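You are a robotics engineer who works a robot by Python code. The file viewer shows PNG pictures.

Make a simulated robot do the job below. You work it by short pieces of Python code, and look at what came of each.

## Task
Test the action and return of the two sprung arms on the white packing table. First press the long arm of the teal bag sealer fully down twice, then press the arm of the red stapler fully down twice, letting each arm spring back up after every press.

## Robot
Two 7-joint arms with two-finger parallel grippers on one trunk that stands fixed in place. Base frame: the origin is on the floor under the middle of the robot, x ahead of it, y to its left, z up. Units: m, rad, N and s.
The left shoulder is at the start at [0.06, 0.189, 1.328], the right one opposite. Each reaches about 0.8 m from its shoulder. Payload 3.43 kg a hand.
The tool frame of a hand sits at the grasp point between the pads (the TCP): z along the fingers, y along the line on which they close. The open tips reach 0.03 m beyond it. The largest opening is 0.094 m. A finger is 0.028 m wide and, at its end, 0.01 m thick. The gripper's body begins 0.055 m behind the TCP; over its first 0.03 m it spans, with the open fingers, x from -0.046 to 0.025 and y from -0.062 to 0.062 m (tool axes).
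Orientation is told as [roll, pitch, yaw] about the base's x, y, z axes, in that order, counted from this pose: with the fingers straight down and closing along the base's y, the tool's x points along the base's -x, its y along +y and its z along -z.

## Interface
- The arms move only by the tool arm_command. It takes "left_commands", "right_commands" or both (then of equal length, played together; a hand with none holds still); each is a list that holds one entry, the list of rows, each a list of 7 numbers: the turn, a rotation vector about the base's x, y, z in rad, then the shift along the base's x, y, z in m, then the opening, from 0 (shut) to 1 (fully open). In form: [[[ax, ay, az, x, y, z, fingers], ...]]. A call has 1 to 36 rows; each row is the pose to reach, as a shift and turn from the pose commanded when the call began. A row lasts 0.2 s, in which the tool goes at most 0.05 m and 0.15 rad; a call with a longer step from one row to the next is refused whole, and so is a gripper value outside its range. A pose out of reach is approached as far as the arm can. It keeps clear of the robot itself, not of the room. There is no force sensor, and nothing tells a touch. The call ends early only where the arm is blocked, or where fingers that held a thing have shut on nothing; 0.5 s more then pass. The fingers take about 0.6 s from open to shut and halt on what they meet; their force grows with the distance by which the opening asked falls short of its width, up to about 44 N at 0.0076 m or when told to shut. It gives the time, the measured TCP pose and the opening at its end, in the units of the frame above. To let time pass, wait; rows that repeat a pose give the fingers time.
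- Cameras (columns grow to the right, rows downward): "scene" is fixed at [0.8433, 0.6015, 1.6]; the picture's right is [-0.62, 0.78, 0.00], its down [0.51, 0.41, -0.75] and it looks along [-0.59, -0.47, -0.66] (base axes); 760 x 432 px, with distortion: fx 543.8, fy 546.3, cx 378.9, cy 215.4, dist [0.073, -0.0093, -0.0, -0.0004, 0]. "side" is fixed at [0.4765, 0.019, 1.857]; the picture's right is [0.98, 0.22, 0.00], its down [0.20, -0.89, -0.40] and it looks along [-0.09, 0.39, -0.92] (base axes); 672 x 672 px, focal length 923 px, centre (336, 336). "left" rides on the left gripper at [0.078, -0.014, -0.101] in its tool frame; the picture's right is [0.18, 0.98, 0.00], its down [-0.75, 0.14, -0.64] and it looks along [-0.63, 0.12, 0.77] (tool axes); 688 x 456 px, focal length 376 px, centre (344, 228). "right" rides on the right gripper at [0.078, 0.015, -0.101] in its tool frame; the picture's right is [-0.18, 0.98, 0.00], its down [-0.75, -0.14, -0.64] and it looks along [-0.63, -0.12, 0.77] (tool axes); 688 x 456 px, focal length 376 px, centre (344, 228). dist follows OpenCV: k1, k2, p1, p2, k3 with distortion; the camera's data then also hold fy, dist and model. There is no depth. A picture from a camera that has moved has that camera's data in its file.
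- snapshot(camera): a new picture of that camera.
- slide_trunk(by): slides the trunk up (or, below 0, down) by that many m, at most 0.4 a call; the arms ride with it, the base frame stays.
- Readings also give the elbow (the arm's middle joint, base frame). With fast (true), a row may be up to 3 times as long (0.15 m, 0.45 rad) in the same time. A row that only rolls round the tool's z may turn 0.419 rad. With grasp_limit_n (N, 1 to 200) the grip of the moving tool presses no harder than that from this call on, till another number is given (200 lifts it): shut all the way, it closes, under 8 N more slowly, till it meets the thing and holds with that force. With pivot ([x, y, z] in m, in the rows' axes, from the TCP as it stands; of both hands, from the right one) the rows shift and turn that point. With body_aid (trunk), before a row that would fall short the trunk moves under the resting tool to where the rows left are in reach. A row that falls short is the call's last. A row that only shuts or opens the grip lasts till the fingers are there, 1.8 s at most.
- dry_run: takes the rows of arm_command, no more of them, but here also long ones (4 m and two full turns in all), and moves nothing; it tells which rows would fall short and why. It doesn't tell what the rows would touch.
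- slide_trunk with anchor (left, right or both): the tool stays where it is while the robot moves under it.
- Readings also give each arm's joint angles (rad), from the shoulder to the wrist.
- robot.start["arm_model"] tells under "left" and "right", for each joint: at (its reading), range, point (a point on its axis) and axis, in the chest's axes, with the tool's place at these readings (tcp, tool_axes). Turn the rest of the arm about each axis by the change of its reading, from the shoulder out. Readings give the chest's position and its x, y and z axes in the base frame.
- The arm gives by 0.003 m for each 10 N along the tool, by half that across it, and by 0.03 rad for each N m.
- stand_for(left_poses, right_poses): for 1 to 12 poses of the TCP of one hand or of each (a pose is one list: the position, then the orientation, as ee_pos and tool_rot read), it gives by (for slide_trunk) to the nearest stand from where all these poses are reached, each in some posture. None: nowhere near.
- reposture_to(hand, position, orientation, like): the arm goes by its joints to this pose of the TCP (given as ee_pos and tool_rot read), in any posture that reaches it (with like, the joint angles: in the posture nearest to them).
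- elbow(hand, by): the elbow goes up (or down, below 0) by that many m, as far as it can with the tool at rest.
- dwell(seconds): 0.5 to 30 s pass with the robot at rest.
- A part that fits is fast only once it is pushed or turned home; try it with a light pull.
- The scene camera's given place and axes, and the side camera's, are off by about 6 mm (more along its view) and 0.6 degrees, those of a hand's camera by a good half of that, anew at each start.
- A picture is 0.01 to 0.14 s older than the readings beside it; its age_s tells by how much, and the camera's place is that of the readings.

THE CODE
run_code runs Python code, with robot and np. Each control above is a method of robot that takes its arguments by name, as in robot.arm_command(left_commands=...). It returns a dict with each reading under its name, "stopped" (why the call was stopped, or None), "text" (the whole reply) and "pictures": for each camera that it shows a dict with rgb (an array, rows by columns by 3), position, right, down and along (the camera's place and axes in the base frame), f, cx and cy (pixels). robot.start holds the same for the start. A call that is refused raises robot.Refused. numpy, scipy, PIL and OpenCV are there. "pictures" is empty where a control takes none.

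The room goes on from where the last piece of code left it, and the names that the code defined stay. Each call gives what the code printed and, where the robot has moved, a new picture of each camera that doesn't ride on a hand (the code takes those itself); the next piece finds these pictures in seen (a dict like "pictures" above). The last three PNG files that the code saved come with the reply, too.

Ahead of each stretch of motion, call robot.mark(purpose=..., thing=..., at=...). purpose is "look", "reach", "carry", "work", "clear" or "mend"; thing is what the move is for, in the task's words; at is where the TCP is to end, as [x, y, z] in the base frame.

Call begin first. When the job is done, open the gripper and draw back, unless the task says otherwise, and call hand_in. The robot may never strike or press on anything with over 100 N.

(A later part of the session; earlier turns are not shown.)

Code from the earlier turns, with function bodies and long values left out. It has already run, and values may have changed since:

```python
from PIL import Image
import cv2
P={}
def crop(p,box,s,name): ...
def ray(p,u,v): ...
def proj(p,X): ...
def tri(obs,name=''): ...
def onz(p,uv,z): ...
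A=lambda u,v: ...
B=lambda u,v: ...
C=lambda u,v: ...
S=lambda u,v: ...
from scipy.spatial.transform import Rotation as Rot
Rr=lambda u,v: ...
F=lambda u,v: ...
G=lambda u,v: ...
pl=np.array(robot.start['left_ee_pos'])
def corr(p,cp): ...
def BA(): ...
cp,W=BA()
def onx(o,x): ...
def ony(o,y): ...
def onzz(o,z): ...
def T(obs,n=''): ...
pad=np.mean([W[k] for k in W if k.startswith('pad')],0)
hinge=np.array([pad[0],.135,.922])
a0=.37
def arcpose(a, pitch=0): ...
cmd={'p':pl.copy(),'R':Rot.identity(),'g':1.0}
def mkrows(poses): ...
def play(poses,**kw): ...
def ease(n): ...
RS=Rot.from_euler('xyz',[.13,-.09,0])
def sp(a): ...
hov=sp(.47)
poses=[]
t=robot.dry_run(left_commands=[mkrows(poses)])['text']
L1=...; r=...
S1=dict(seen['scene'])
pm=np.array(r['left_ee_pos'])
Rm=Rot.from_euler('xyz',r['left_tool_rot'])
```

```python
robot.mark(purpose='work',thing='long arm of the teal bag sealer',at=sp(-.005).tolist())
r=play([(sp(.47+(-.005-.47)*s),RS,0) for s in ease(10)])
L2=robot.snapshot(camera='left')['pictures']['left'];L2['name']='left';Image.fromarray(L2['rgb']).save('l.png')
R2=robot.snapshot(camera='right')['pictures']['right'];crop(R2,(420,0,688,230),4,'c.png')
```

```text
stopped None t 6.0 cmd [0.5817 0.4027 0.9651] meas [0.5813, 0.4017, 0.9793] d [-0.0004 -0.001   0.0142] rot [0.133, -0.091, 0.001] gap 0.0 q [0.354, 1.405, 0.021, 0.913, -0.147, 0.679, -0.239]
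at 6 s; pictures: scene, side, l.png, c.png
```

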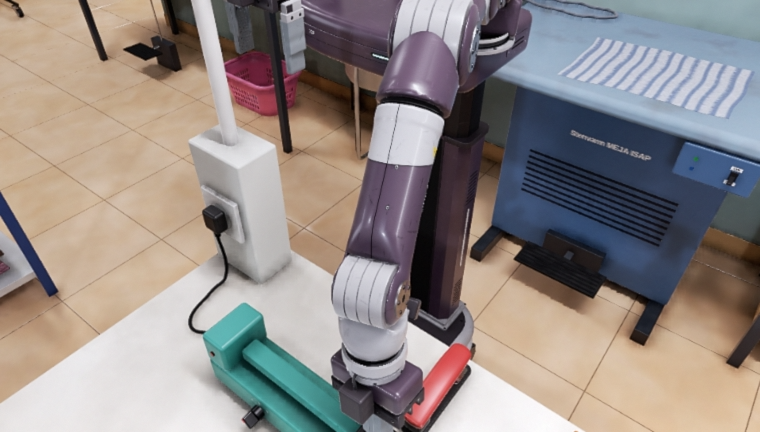

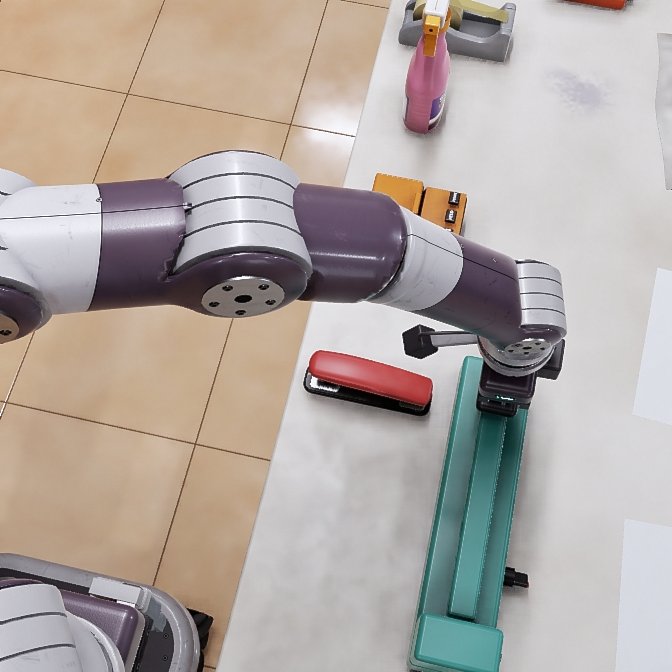

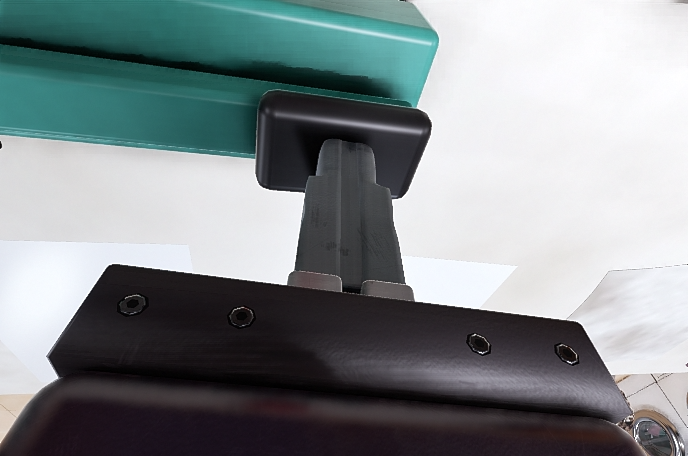

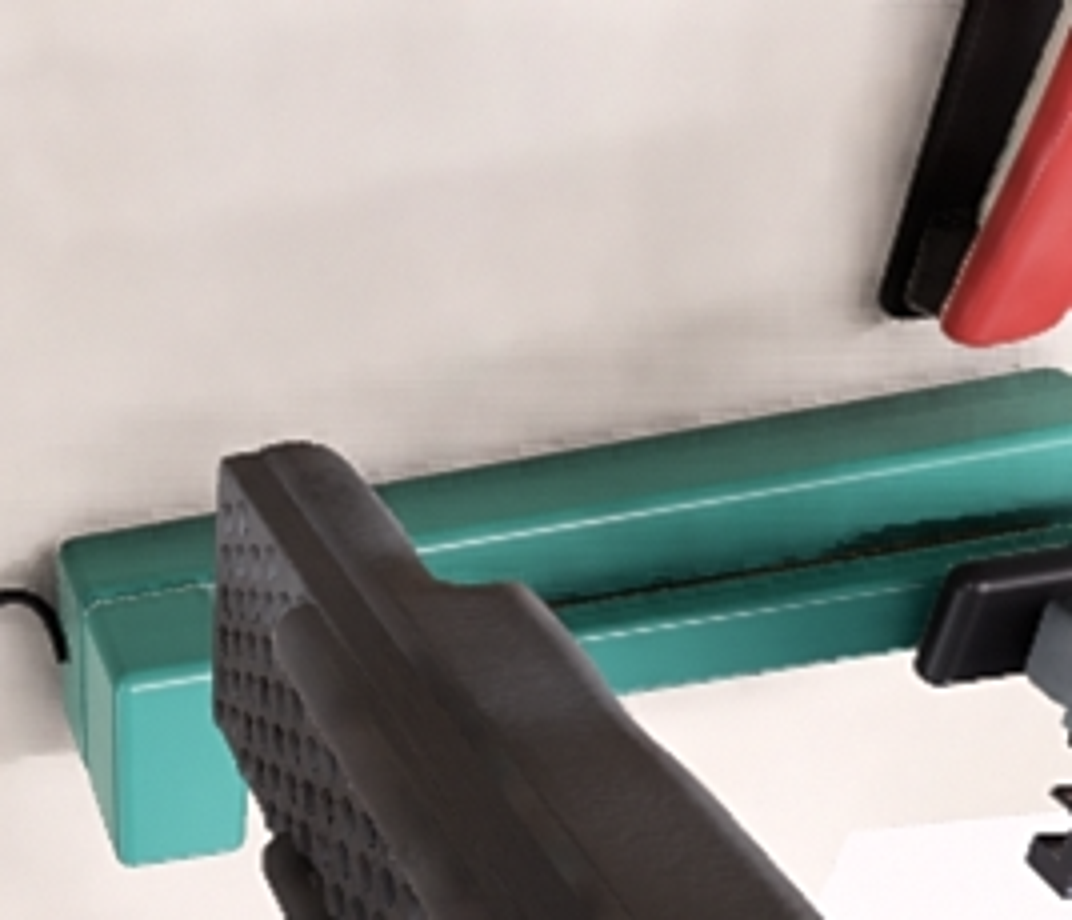

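```python
R2['name']='right'
crop(L2,(0,0,460,200),3,'a.png')
S2=dict(seen['scene']);S2['name']='scene'
crop(S2,(180,280,420,432),5,'b.png')
Q=lambda u,v:(R2,np.array([420+u/4-.5,v/4-.5]))
print('base edge',onx(Q(420,551),.545),onx(Q(1060,430),.545))
print('arm top edge',onx(Q(585,639),.567),onx(Q(925,576),.567))
print('arm far top edge',onx(Q(620,696),.595),onx(Q(915,648),.595))
print(r['text'])
```

```text
base edge [0.545      0.22376599 0.90400045] [0.545      0.42615735 0.89519031]
arm top edge [0.567      0.26540059 0.9383463 ] [0.567      0.37030054 0.93327217]
arm far top edge [0.595      0.28334699 0.93415389] [0.595      0.37614068 0.93268487]
t: 6.0
left_ee_pos: [0.5813, 0.4017, 0.9793]
left_tool_rot: [0.133, -0.091, 0.001]
left_finger_gap: 0.0
left_joint angles: [0.354, 1.405, 0.021, 0.913, -0.147, 0.679, -0.239]
left_elbow: [0.3593, 0.2989, 1.3435]
right_ee_pos: [0.3475, 0.015, 1.2647]
right_tool_rot: [0.001, -0.001, 0.0]
right_finger_gap: 0.0942
right_joint angles: [-0.616, 0.192, 0.209, 1.862, 0.0, 0.88, 0.618]
right_elbow: [0.161, -0.1167, 1.619]
left joints allow a turn about the tool's z of: [2.618, -3.142]
trunk travel left (down, up): [-0.9, 0.09]
chest position: [-0.0015, -0.0008, 1.3273]
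chest axes: [[1.0, 0.0, 0.0013], [0.0, 1.0, 0.0008], [-0.0013, -0.0008, 1.0]]
at 6 s; pictures: a.png, b.png
```

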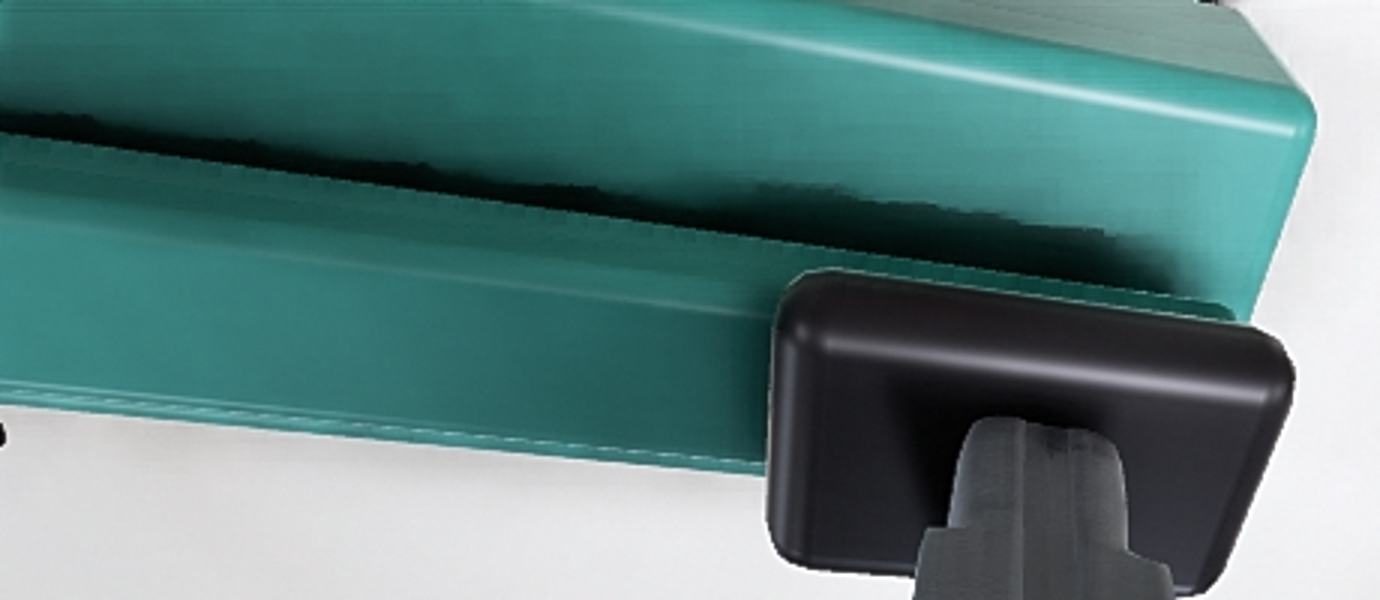

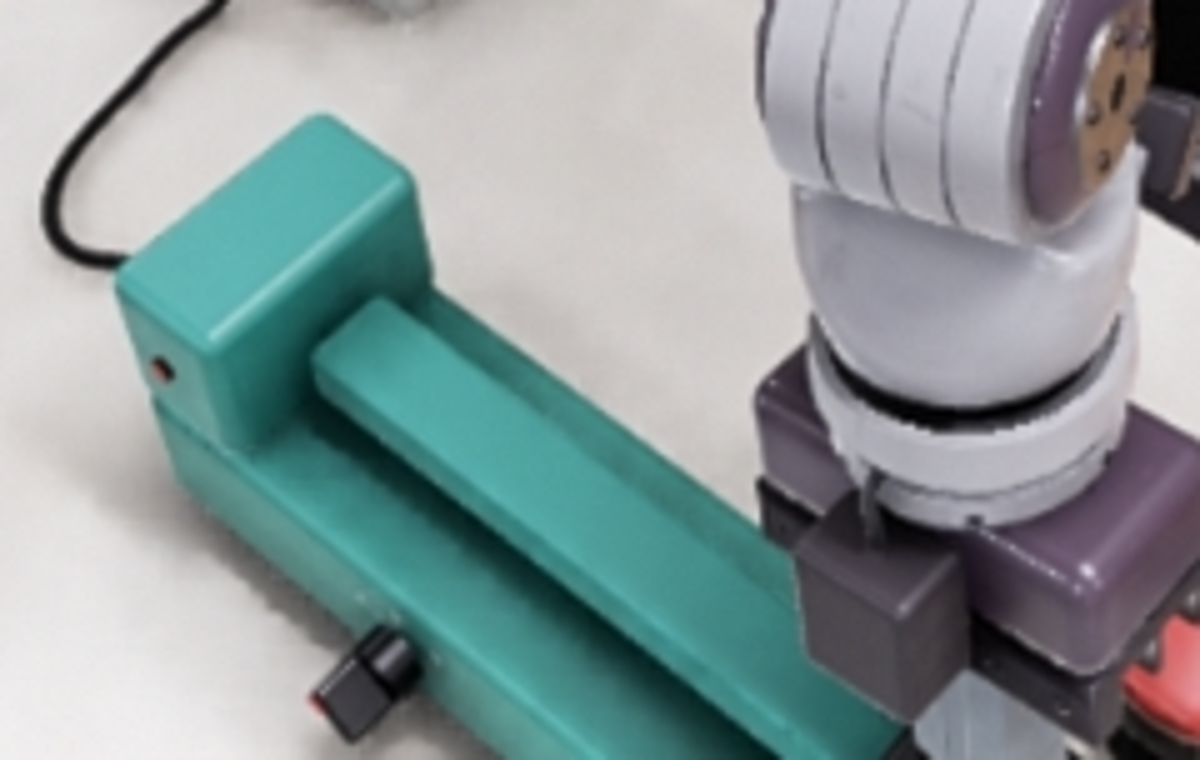

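```python
tgt=cmd['p']+[0,0,-.003]
robot.mark(purpose='work',thing='long arm of the teal bag sealer',at=tgt.tolist())
r=play([(tgt,RS,0)])
L3=robot.snapshot(camera='left')['pictures']['left'];L3['name']='left';crop(L3,(0,0,460,200),3,'a.png')
def shift(a,b,box):
    x0,y0,x1,y1=box
    ga=cv2.cvtColor(a['rgb'],cv2.COLOR_RGB2GRAY).astype(np.float32)[y0:y1,x0:x1];gb=cv2.cvtColor(b['rgb'],cv2.COLOR_RGB2GRAY).astype(np.float32)[y0:y1,x0:x1]
    c,M=cv2.findTransformECC(ga,gb,np.eye(2,3,dtype=np.float32),cv2.MOTION_TRANSLATION)
    return M[:,2].round(2),round(c,3)
print('base corner',shift(L2,L3,(385,0,455,85)),'pad',shift(L2,L3,(245,150,300,200)))
```

```text
stopped None t 6.5 cmd [0.5817 0.4027 0.9621] meas [0.5813, 0.4016, 0.9793] d [-0.0004 -0.0011  0.0172] rot [0.133, -0.091, 0.001] gap 0.0 q [0.354, 1.41, 0.019, 0.906, -0.148, 0.684, -0.239]
base corner (array([-0.27,  0.35], dtype=float32), 0.979) pad (array([-0.01,  0.24], dtype=float32), 0.995)
at 6 s; pictures: scene, side, a.png
```

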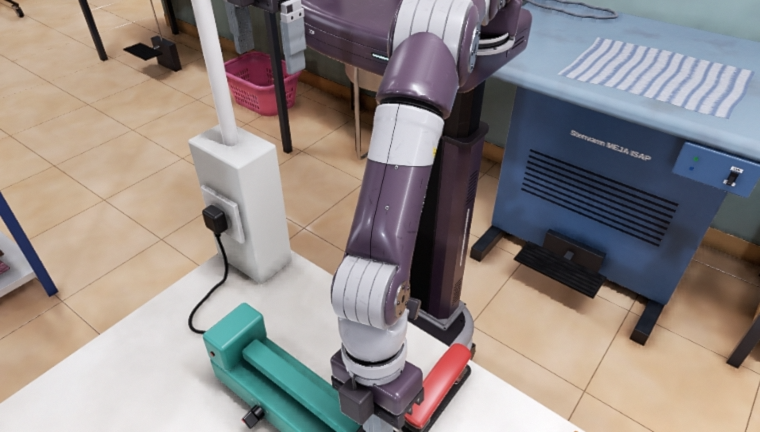

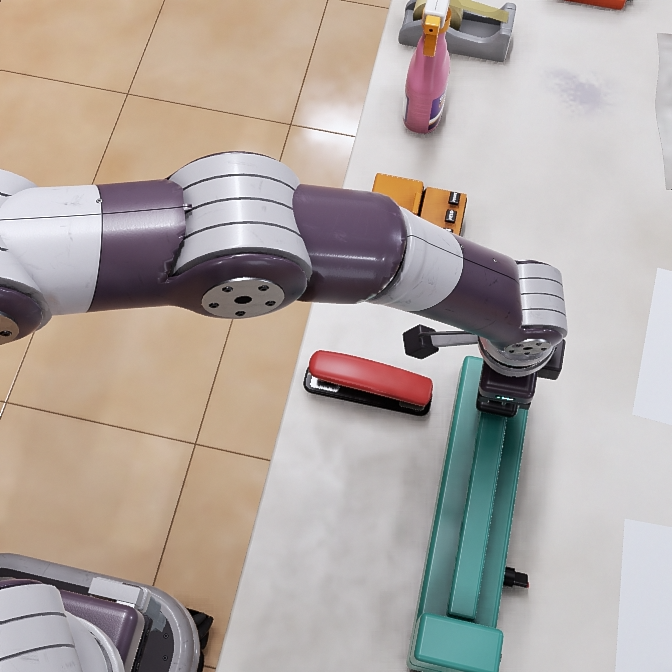

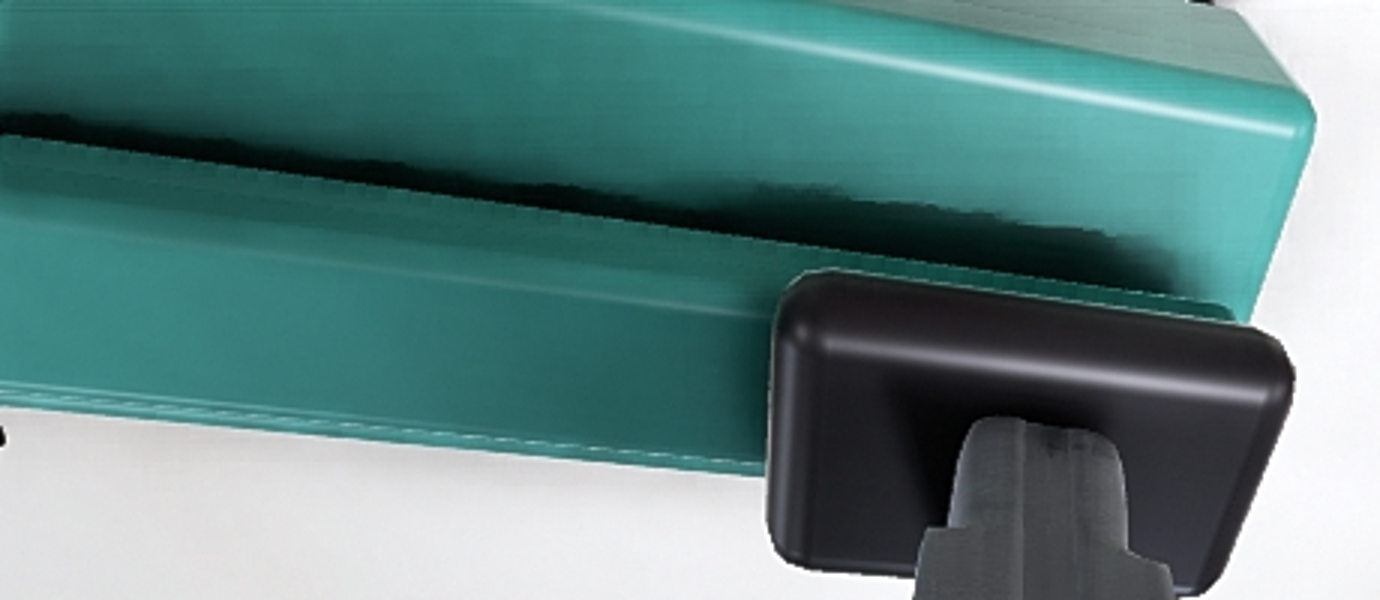

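```python
robot.mark(purpose='clear',thing='long arm of the teal bag sealer',at=sp(.45).tolist())
r=play([(sp(-.016+(.45+.016)*s),RS,0) for s in ease(7)])
L4=robot.snapshot(camera='left')['pictures']['left'];L4['name']='left';Image.fromarray(L4['rgb']).save('l.png')
print('pad vs start',shift(P['scene'],seen['scene'],(365,390,405,425)))
```

```text
stopped None t 8.3 cmd [0.5817 0.3691 1.0831] meas [0.581, 0.368, 1.0835] d [-0.0007 -0.0011  0.0004] rot [0.127, -0.091, 0.0] gap 0.0 q [0.295, 1.065, 0.059, 1.173, -0.145, 0.726, -0.187]
pad vs start (array([-4.36, -5.23], dtype=float32), 0.485)
at 8 s; pictures: scene, side, l.png
```

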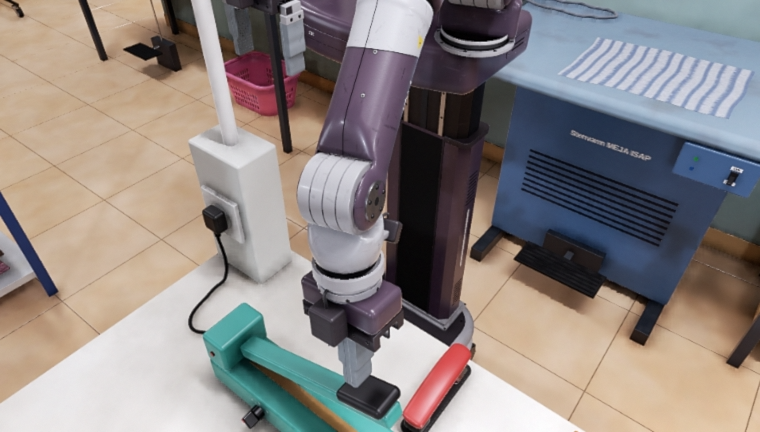

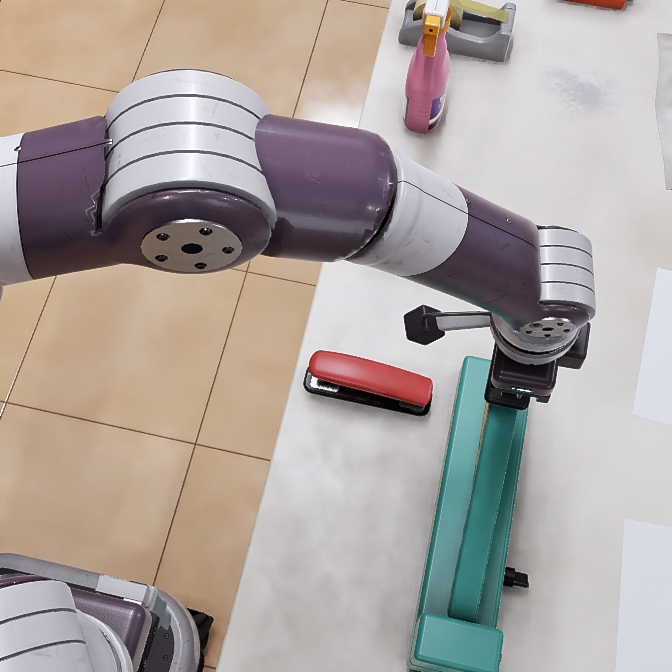

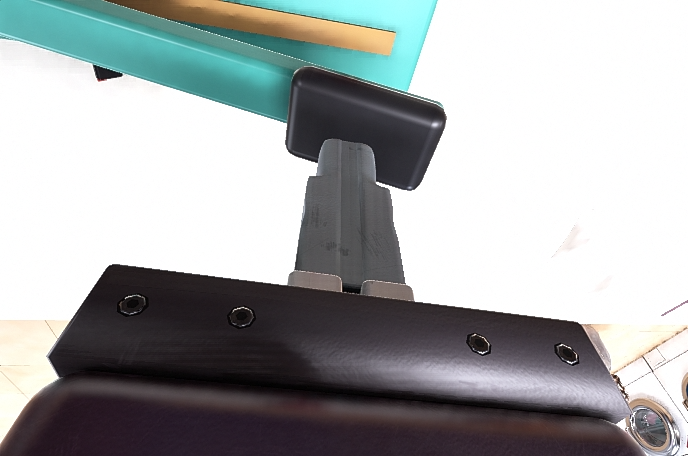

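```python
sh=shift(P['scene'],seen['scene'],(365,390,405,425));print('pad vs start',sh)
if np.abs(sh[0]).max()<1:
    robot.mark(purpose='work',thing='long arm of the teal bag sealer',at=sp(-.005).tolist())
    r=play([(sp(.45+(-.005-.45)*s),RS,0) for s in ease(10)])
    L5=robot.snapshot(camera='left')['pictures']['left'];L5['name']='left';crop(L5,(0,0,460,200),3,'a.png')
    print('vs first press',shift(L2,L5,(385,0,455,85)),shift(L2,L5,(245,150,300,200)))
crop(P['left'],(350,75,430,205),9,'b.png')
crop(P['side'],(295,340,445,425),9,'c.png')
```

```text
pad vs start (array([ 0.06, -0.23], dtype=float32), 0.977)
stopped stopped in row 10 (left hand): the arm was blocked; the commanded pose is now the measured one t 10.7 cmd [0.5817 0.4027 0.9651] meas [0.5819, 0.4018, 0.9811] d [ 0.0002 -0.0009  0.016 ] rot [0.129, -0.089, -0.002] gap 0.0 q [0.354, 1.368, 0.051, 0.923, -0.145, 0.674, -0.241]
t: 10.7
left_ee_pos: [0.5819, 0.4018, 0.9811]
left_tool_rot: [0.129, -0.089, -0.002]
left_finger_gap: 0.0
left_joint angles: [0.354, 1.368, 0.051, 0.923, -0.145, 0.674, -0.241]
left_elbow: [0.3574, 0.304, 1.3477]
right_ee_pos: [0.3493, 0.0175, 1.2661]
right_tool_rot: [-0.001, 0.001, 0.0]
right_finger_gap: 0.0942
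right_joint angles: [-0.618, 0.188, 0.209, 1.866, 0.0, 0.88, 0.618]
right_elbow: [0.162, -0.1185, 1.6211]
left joints allow a turn about the tool's z of: [2.618, -3.142]
trunk travel left (down, up): [-0.9, 0.09]
chest position: [0.0013, 0.0006, 1.3278]
chest axes: [[1.0, -0.0002, -0.0013], [0.0002, 1.0, -0.0006], [0.0013, 0.0006, 1.0]]
stopped in row 10 (left hand): the arm was blocked; the commanded pose is now the measured one
vs first press (array([-0.95, -3.45], dtype=float32), 0.942) (array([-0.32, -2.23], dtype=float32), 0.99)
at 11 s; pictures: scene, side, a.png, b.png, c.png
```

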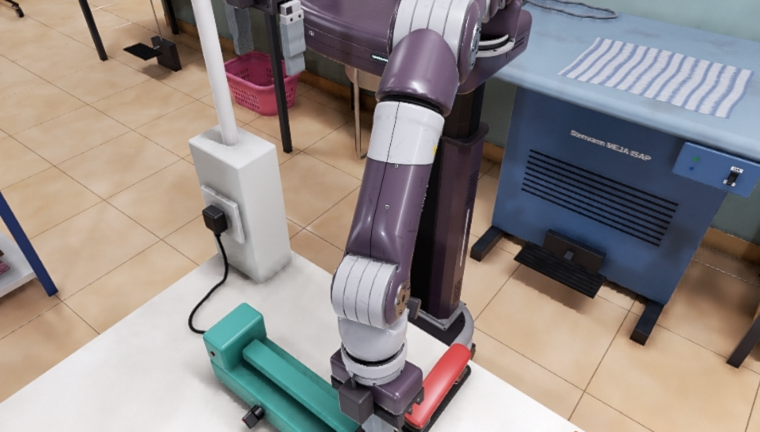

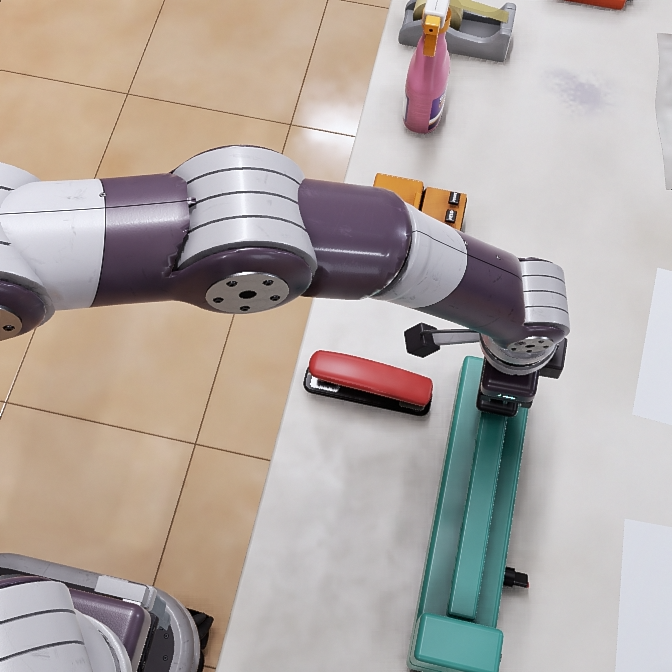

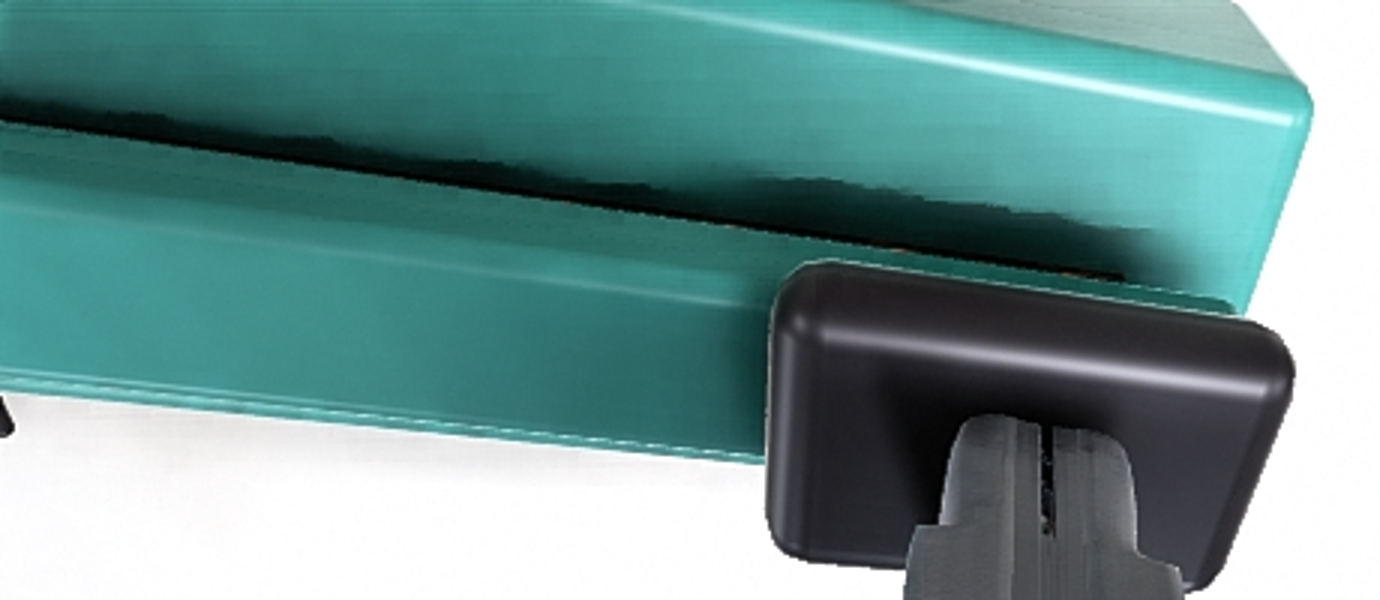

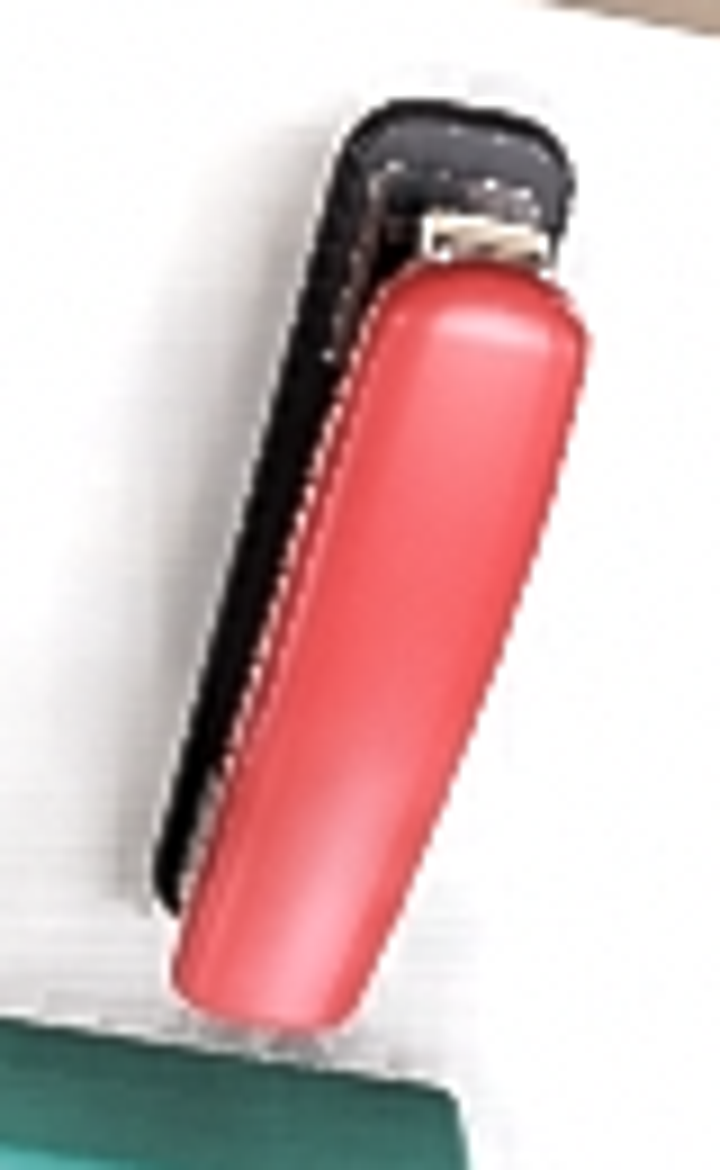

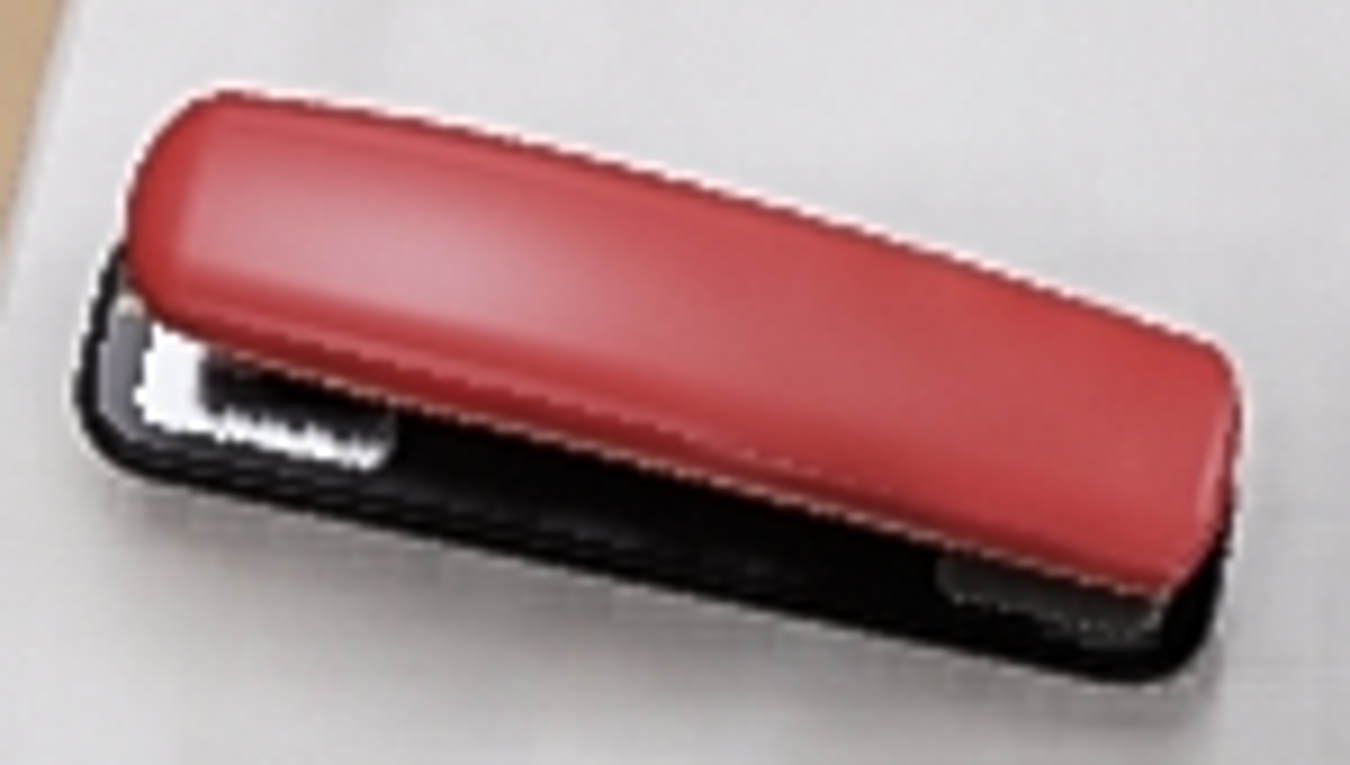

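```python
cmd['p']=np.array([.5819,.4020,.9800])
robot.mark(purpose='clear',thing='long arm of the teal bag sealer',at=sp(.46).tolist())
r=play([(sp(.05+(.46-.05)*s),RS,0) for s in ease(6)])
p0=cmd['p'].copy();hov2=np.array([.396,.401,.968])
c1=p0+[-.12,.015,.01];c2=hov2+[0,0,.08]
poses=[]
for s in ease(10):
    p=(1-s)**3*p0+3*(1-s)**2*s*c1+3*(1-s)*s*s*c2+s**3*hov2
    poses.append((p,Rot.from_rotvec(RS.as_rotvec()*(1-s)),0))
print(np.array([p for p,_,_ in poses]).round(3))
t=robot.dry_run(left_commands=[mkrows(poses+[(hov2+[-.005,0,-.07],Rot.identity(),0)])])['text'];print(t)
if 'every row' in t and not r['stopped']:
    robot.mark(purpose='reach',thing='arm of the red stapler',at=hov2.tolist())
    r=play(poses)
    L6=robot.snapshot(camera='left')['pictures']['left'];L6['name']='left';crop(L6,(200,0,500,300),4,'a.png')
```

```text
stopped None t 12.3 cmd [0.5817 0.3678 1.0854] meas [0.5812, 0.3673, 1.0837] d [-0.0005 -0.0005 -0.0017] rot [0.129, -0.089, -0.001] gap 0.0 q [0.291, 1.061, 0.079, 1.147, -0.148, 0.735, -0.183]
[[0.572 0.369 1.086]
 [0.546 0.373 1.087]
 [0.512 0.378 1.084]
 [0.476 0.384 1.076]
 [0.444 0.39  1.06 ]
 [0.42  0.395 1.039]
 [0.405 0.399 1.015]
 [0.398 0.4   0.992]
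 [0.396 0.401 0.975]
 [0.396 0.401 0.968]]
every row is in reach
stopped None t 14.6 cmd [0.396 0.401 0.968] meas [0.3944, 0.4007, 0.966] d [-0.0016 -0.0003 -0.002 ] rot [0.002, 0.002, 0.0] gap 0.0 q [0.56, 0.948, 0.377, 1.557, -0.016, 0.26, -0.545]
at 15 s; pictures: scene, side, a.png
```

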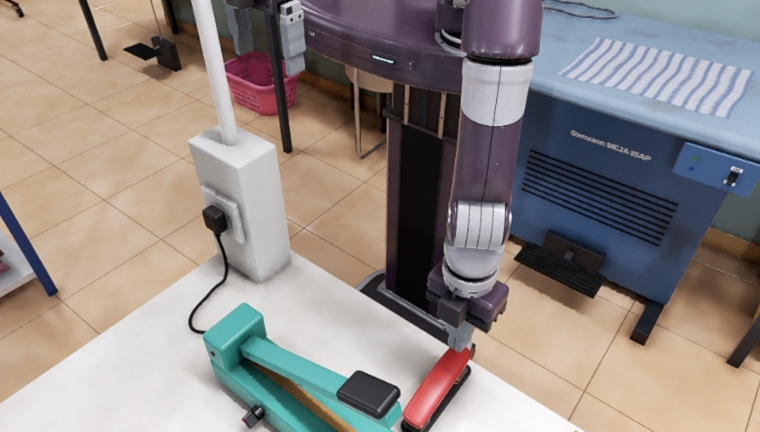

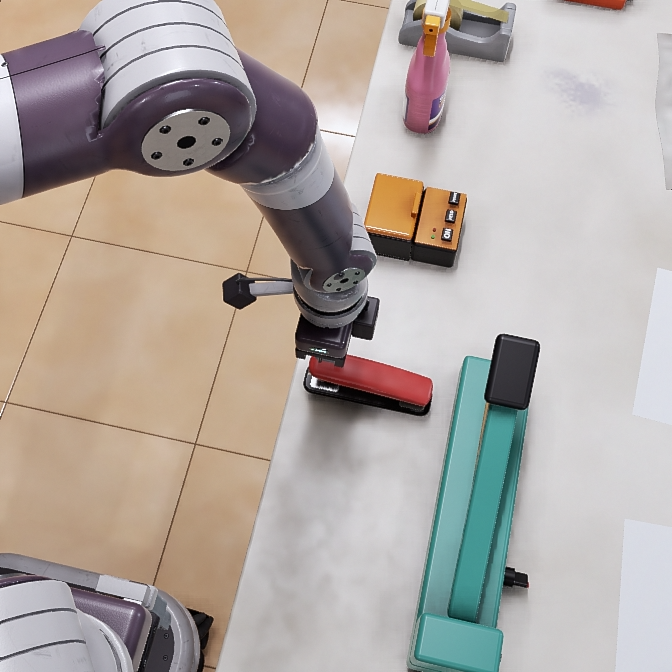

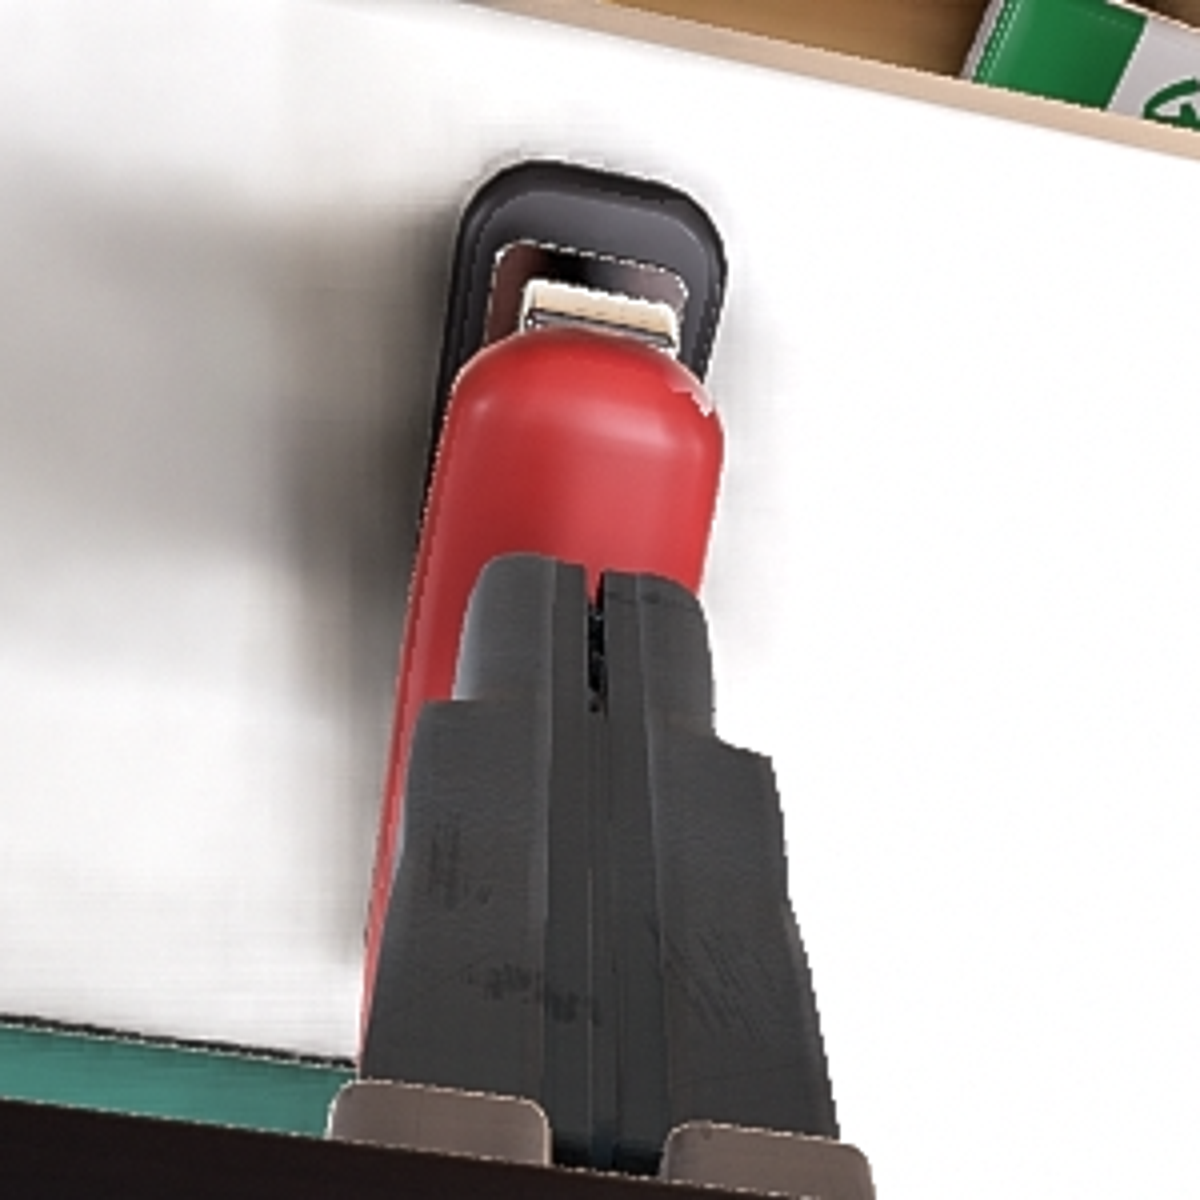

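```python
print('sealer pad vs start',shift(P['side'],seen['side'],(478,325,550,415)))
H=lambda u,v:(L6,np.array([200+u/4-.5,v/4-.5]))
B2=lambda u,v:(P['left'],np.array([350+u/9-.5,75+v/9-.5]))
A2=lambda u,v:(P['side'],np.array([295+u/9-.5,340+v/9-.5]))
S7=lambda u,v:(S1,np.array([310+u/7-.5,320+v/7-.5]))
T([H(500,243),B2(383,165),A2(138,412)],'anvil corner')
T([H(610,170),B2(478,108),A2(88,330)],'base front')
T([H(603,292),B2(487,222)],'magazine bottom')
T([H(585,420),B2(482,325),A2(175,195),S7(1075,185)],'cap front top')
T([H(482,404),B2(400,320),A2(178,272)],'cap front top y-')
for z in (.90,.905,.91):
    a,b=onzz(H(437,470),z),onzz(H(714,520),z);print(z,a.round(4),b.round(4),((a+b)/2).round(4))
for x in (.374,.377,.38): print(x,onx(H(603,292),x).round(4),onx(H(600,332),x).round(4))
for o in (A2(300,97),A2(450,122),A2(700,185)): print('far outline',ony(o,.411).round(4))
for o in (S7(940,232),S7(860,335),S7(750,505)): print('scene outline',ony(o,.391).round(4))
S6=dict(seen['scene']);S6['name']='scene';crop(S6,(390,310,510,432),8,'b.png')
pm=np.array(r['left_ee_pos'])
for d in ([.013,.009,-.03],[-.013,0,-.03]):
    X=pm+d;print(d,(proj(corr(S6,cp),X)+.5-[390,310])*8,(proj(corr(L6,cp),X)+.5-[200,0])*4)
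```

```text
sealer pad vs start (array([-0.03,  0.01], dtype=float32), 1.0)
anvil corner [0.3762 0.3888 0.861 ] [(-0.3, 1.5), (0.1, -0.5), (-0.1, 0.0)]
base front [0.3668 0.4016 0.8541] [(-0.9, 2.2), (-0.1, -1.0), (0.2, -0.5)]
magazine bottom [0.3723 0.4011 0.8873] [(-1.0, 2.2), (0.4, -0.7)]
cap front top [0.3789 0.3998 0.9099] [(-1.5, 1.5), (0.7, -0.7), (-0.1, -0.3), (-0.5, 0.1)]
cap front top y- [0.3811 0.3891 0.9076] [(-0.4, 4.0), (1.1, -0.7), (-0.7, 1.1)]
0.9 [0.3911 0.385  0.9   ] [0.3912 0.4188 0.9   ] [0.3911 0.4019 0.9   ]
0.905 [0.3889 0.3851 0.905 ] [0.389  0.4179 0.905 ] [0.3889 0.4015 0.905 ]
0.91 [0.3867 0.3851 0.91  ] [0.3868 0.417  0.91  ] [0.3867 0.4011 0.91  ]
0.374 [0.374  0.4021 0.878 ] [0.374  0.4015 0.893 ]
0.377 [0.377  0.4029 0.868 ] [0.377  0.4022 0.8838]
0.38 [0.38   0.4036 0.858 ] [0.38   0.403  0.8745]
far outline [0.3922 0.411  0.9209]
far outline [0.4109 0.411  0.9229]
far outline [0.4421 0.411  0.9197]
scene outline [0.4191 0.391  0.9309]
scene outline [0.448  0.391  0.9291]
scene outline [0.4849 0.391  0.9158]
[0.013, 0.009, -0.03] [562.55183091 339.53854502] [621.17642423 786.79959121]
[-0.013, 0, -0.03] [595.76024814 216.84617774] [584.85413803 556.34796152]
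at 15 s; pictures: b.png
```

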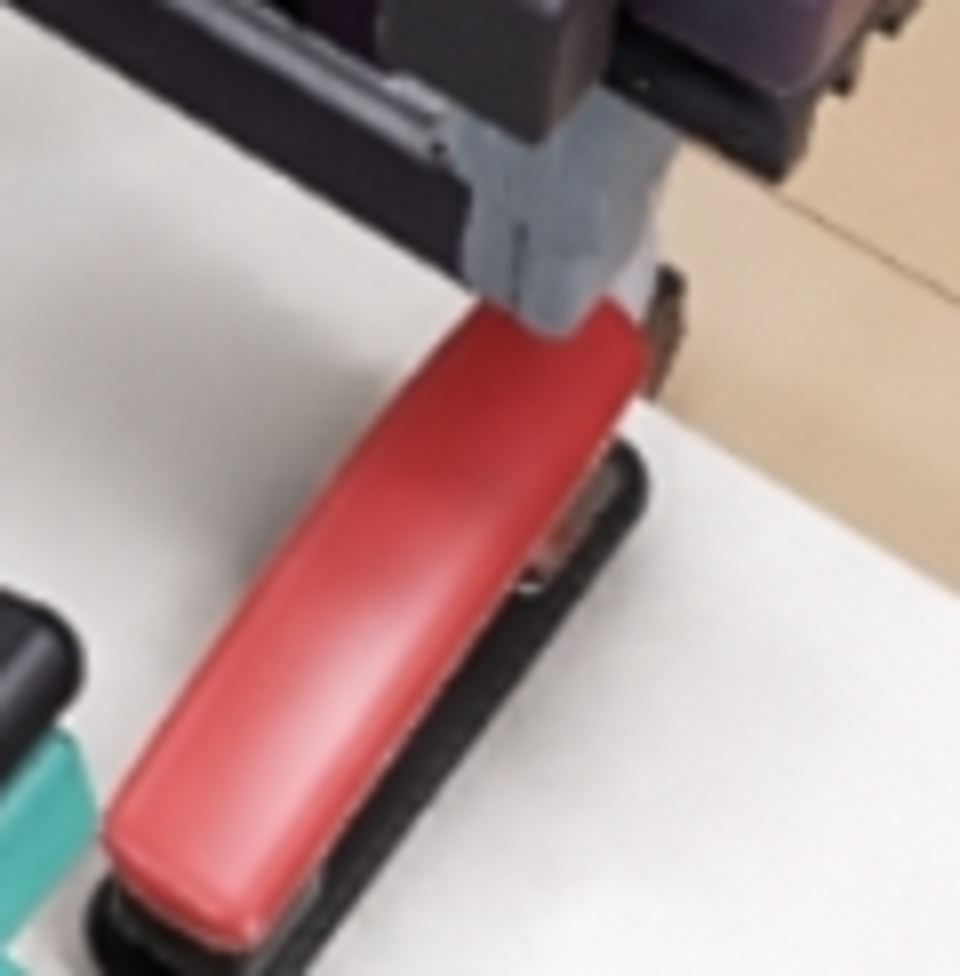

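```python
I=Rot.identity()
top=cmd['p'].copy();bot=np.array([.3935,.4013,.923])
robot.mark(purpose='work',thing='arm of the red stapler',at=bot.tolist())
r=play([(top+(bot-top)*s,I,0) for s in ease(6)])
L7=robot.snapshot(camera='left')['pictures']['left'];L7['name']='left';crop(L7,(200,0,500,300),4,'a.png')
S8=robot.snapshot(camera='scene')['pictures']['scene'];crop(S8,(390,310,510,432),8,'b.png')
D8=robot.snapshot(camera='side')['pictures']['side'];crop(D8,(295,340,445,425),9,'c.png')
```

```text
stopped None t 16.0 cmd [0.3935 0.4013 0.923 ] meas [0.3928, 0.4016, 0.9235] d [-0.0007  0.0003  0.0005] rot [0.003, 0.0, 0.0] gap 0.0 q [0.565, 1.072, 0.389, 1.464, -0.019, 0.215, -0.545]
at 16 s; pictures: scene, side, a.png, b.png, c.png
```

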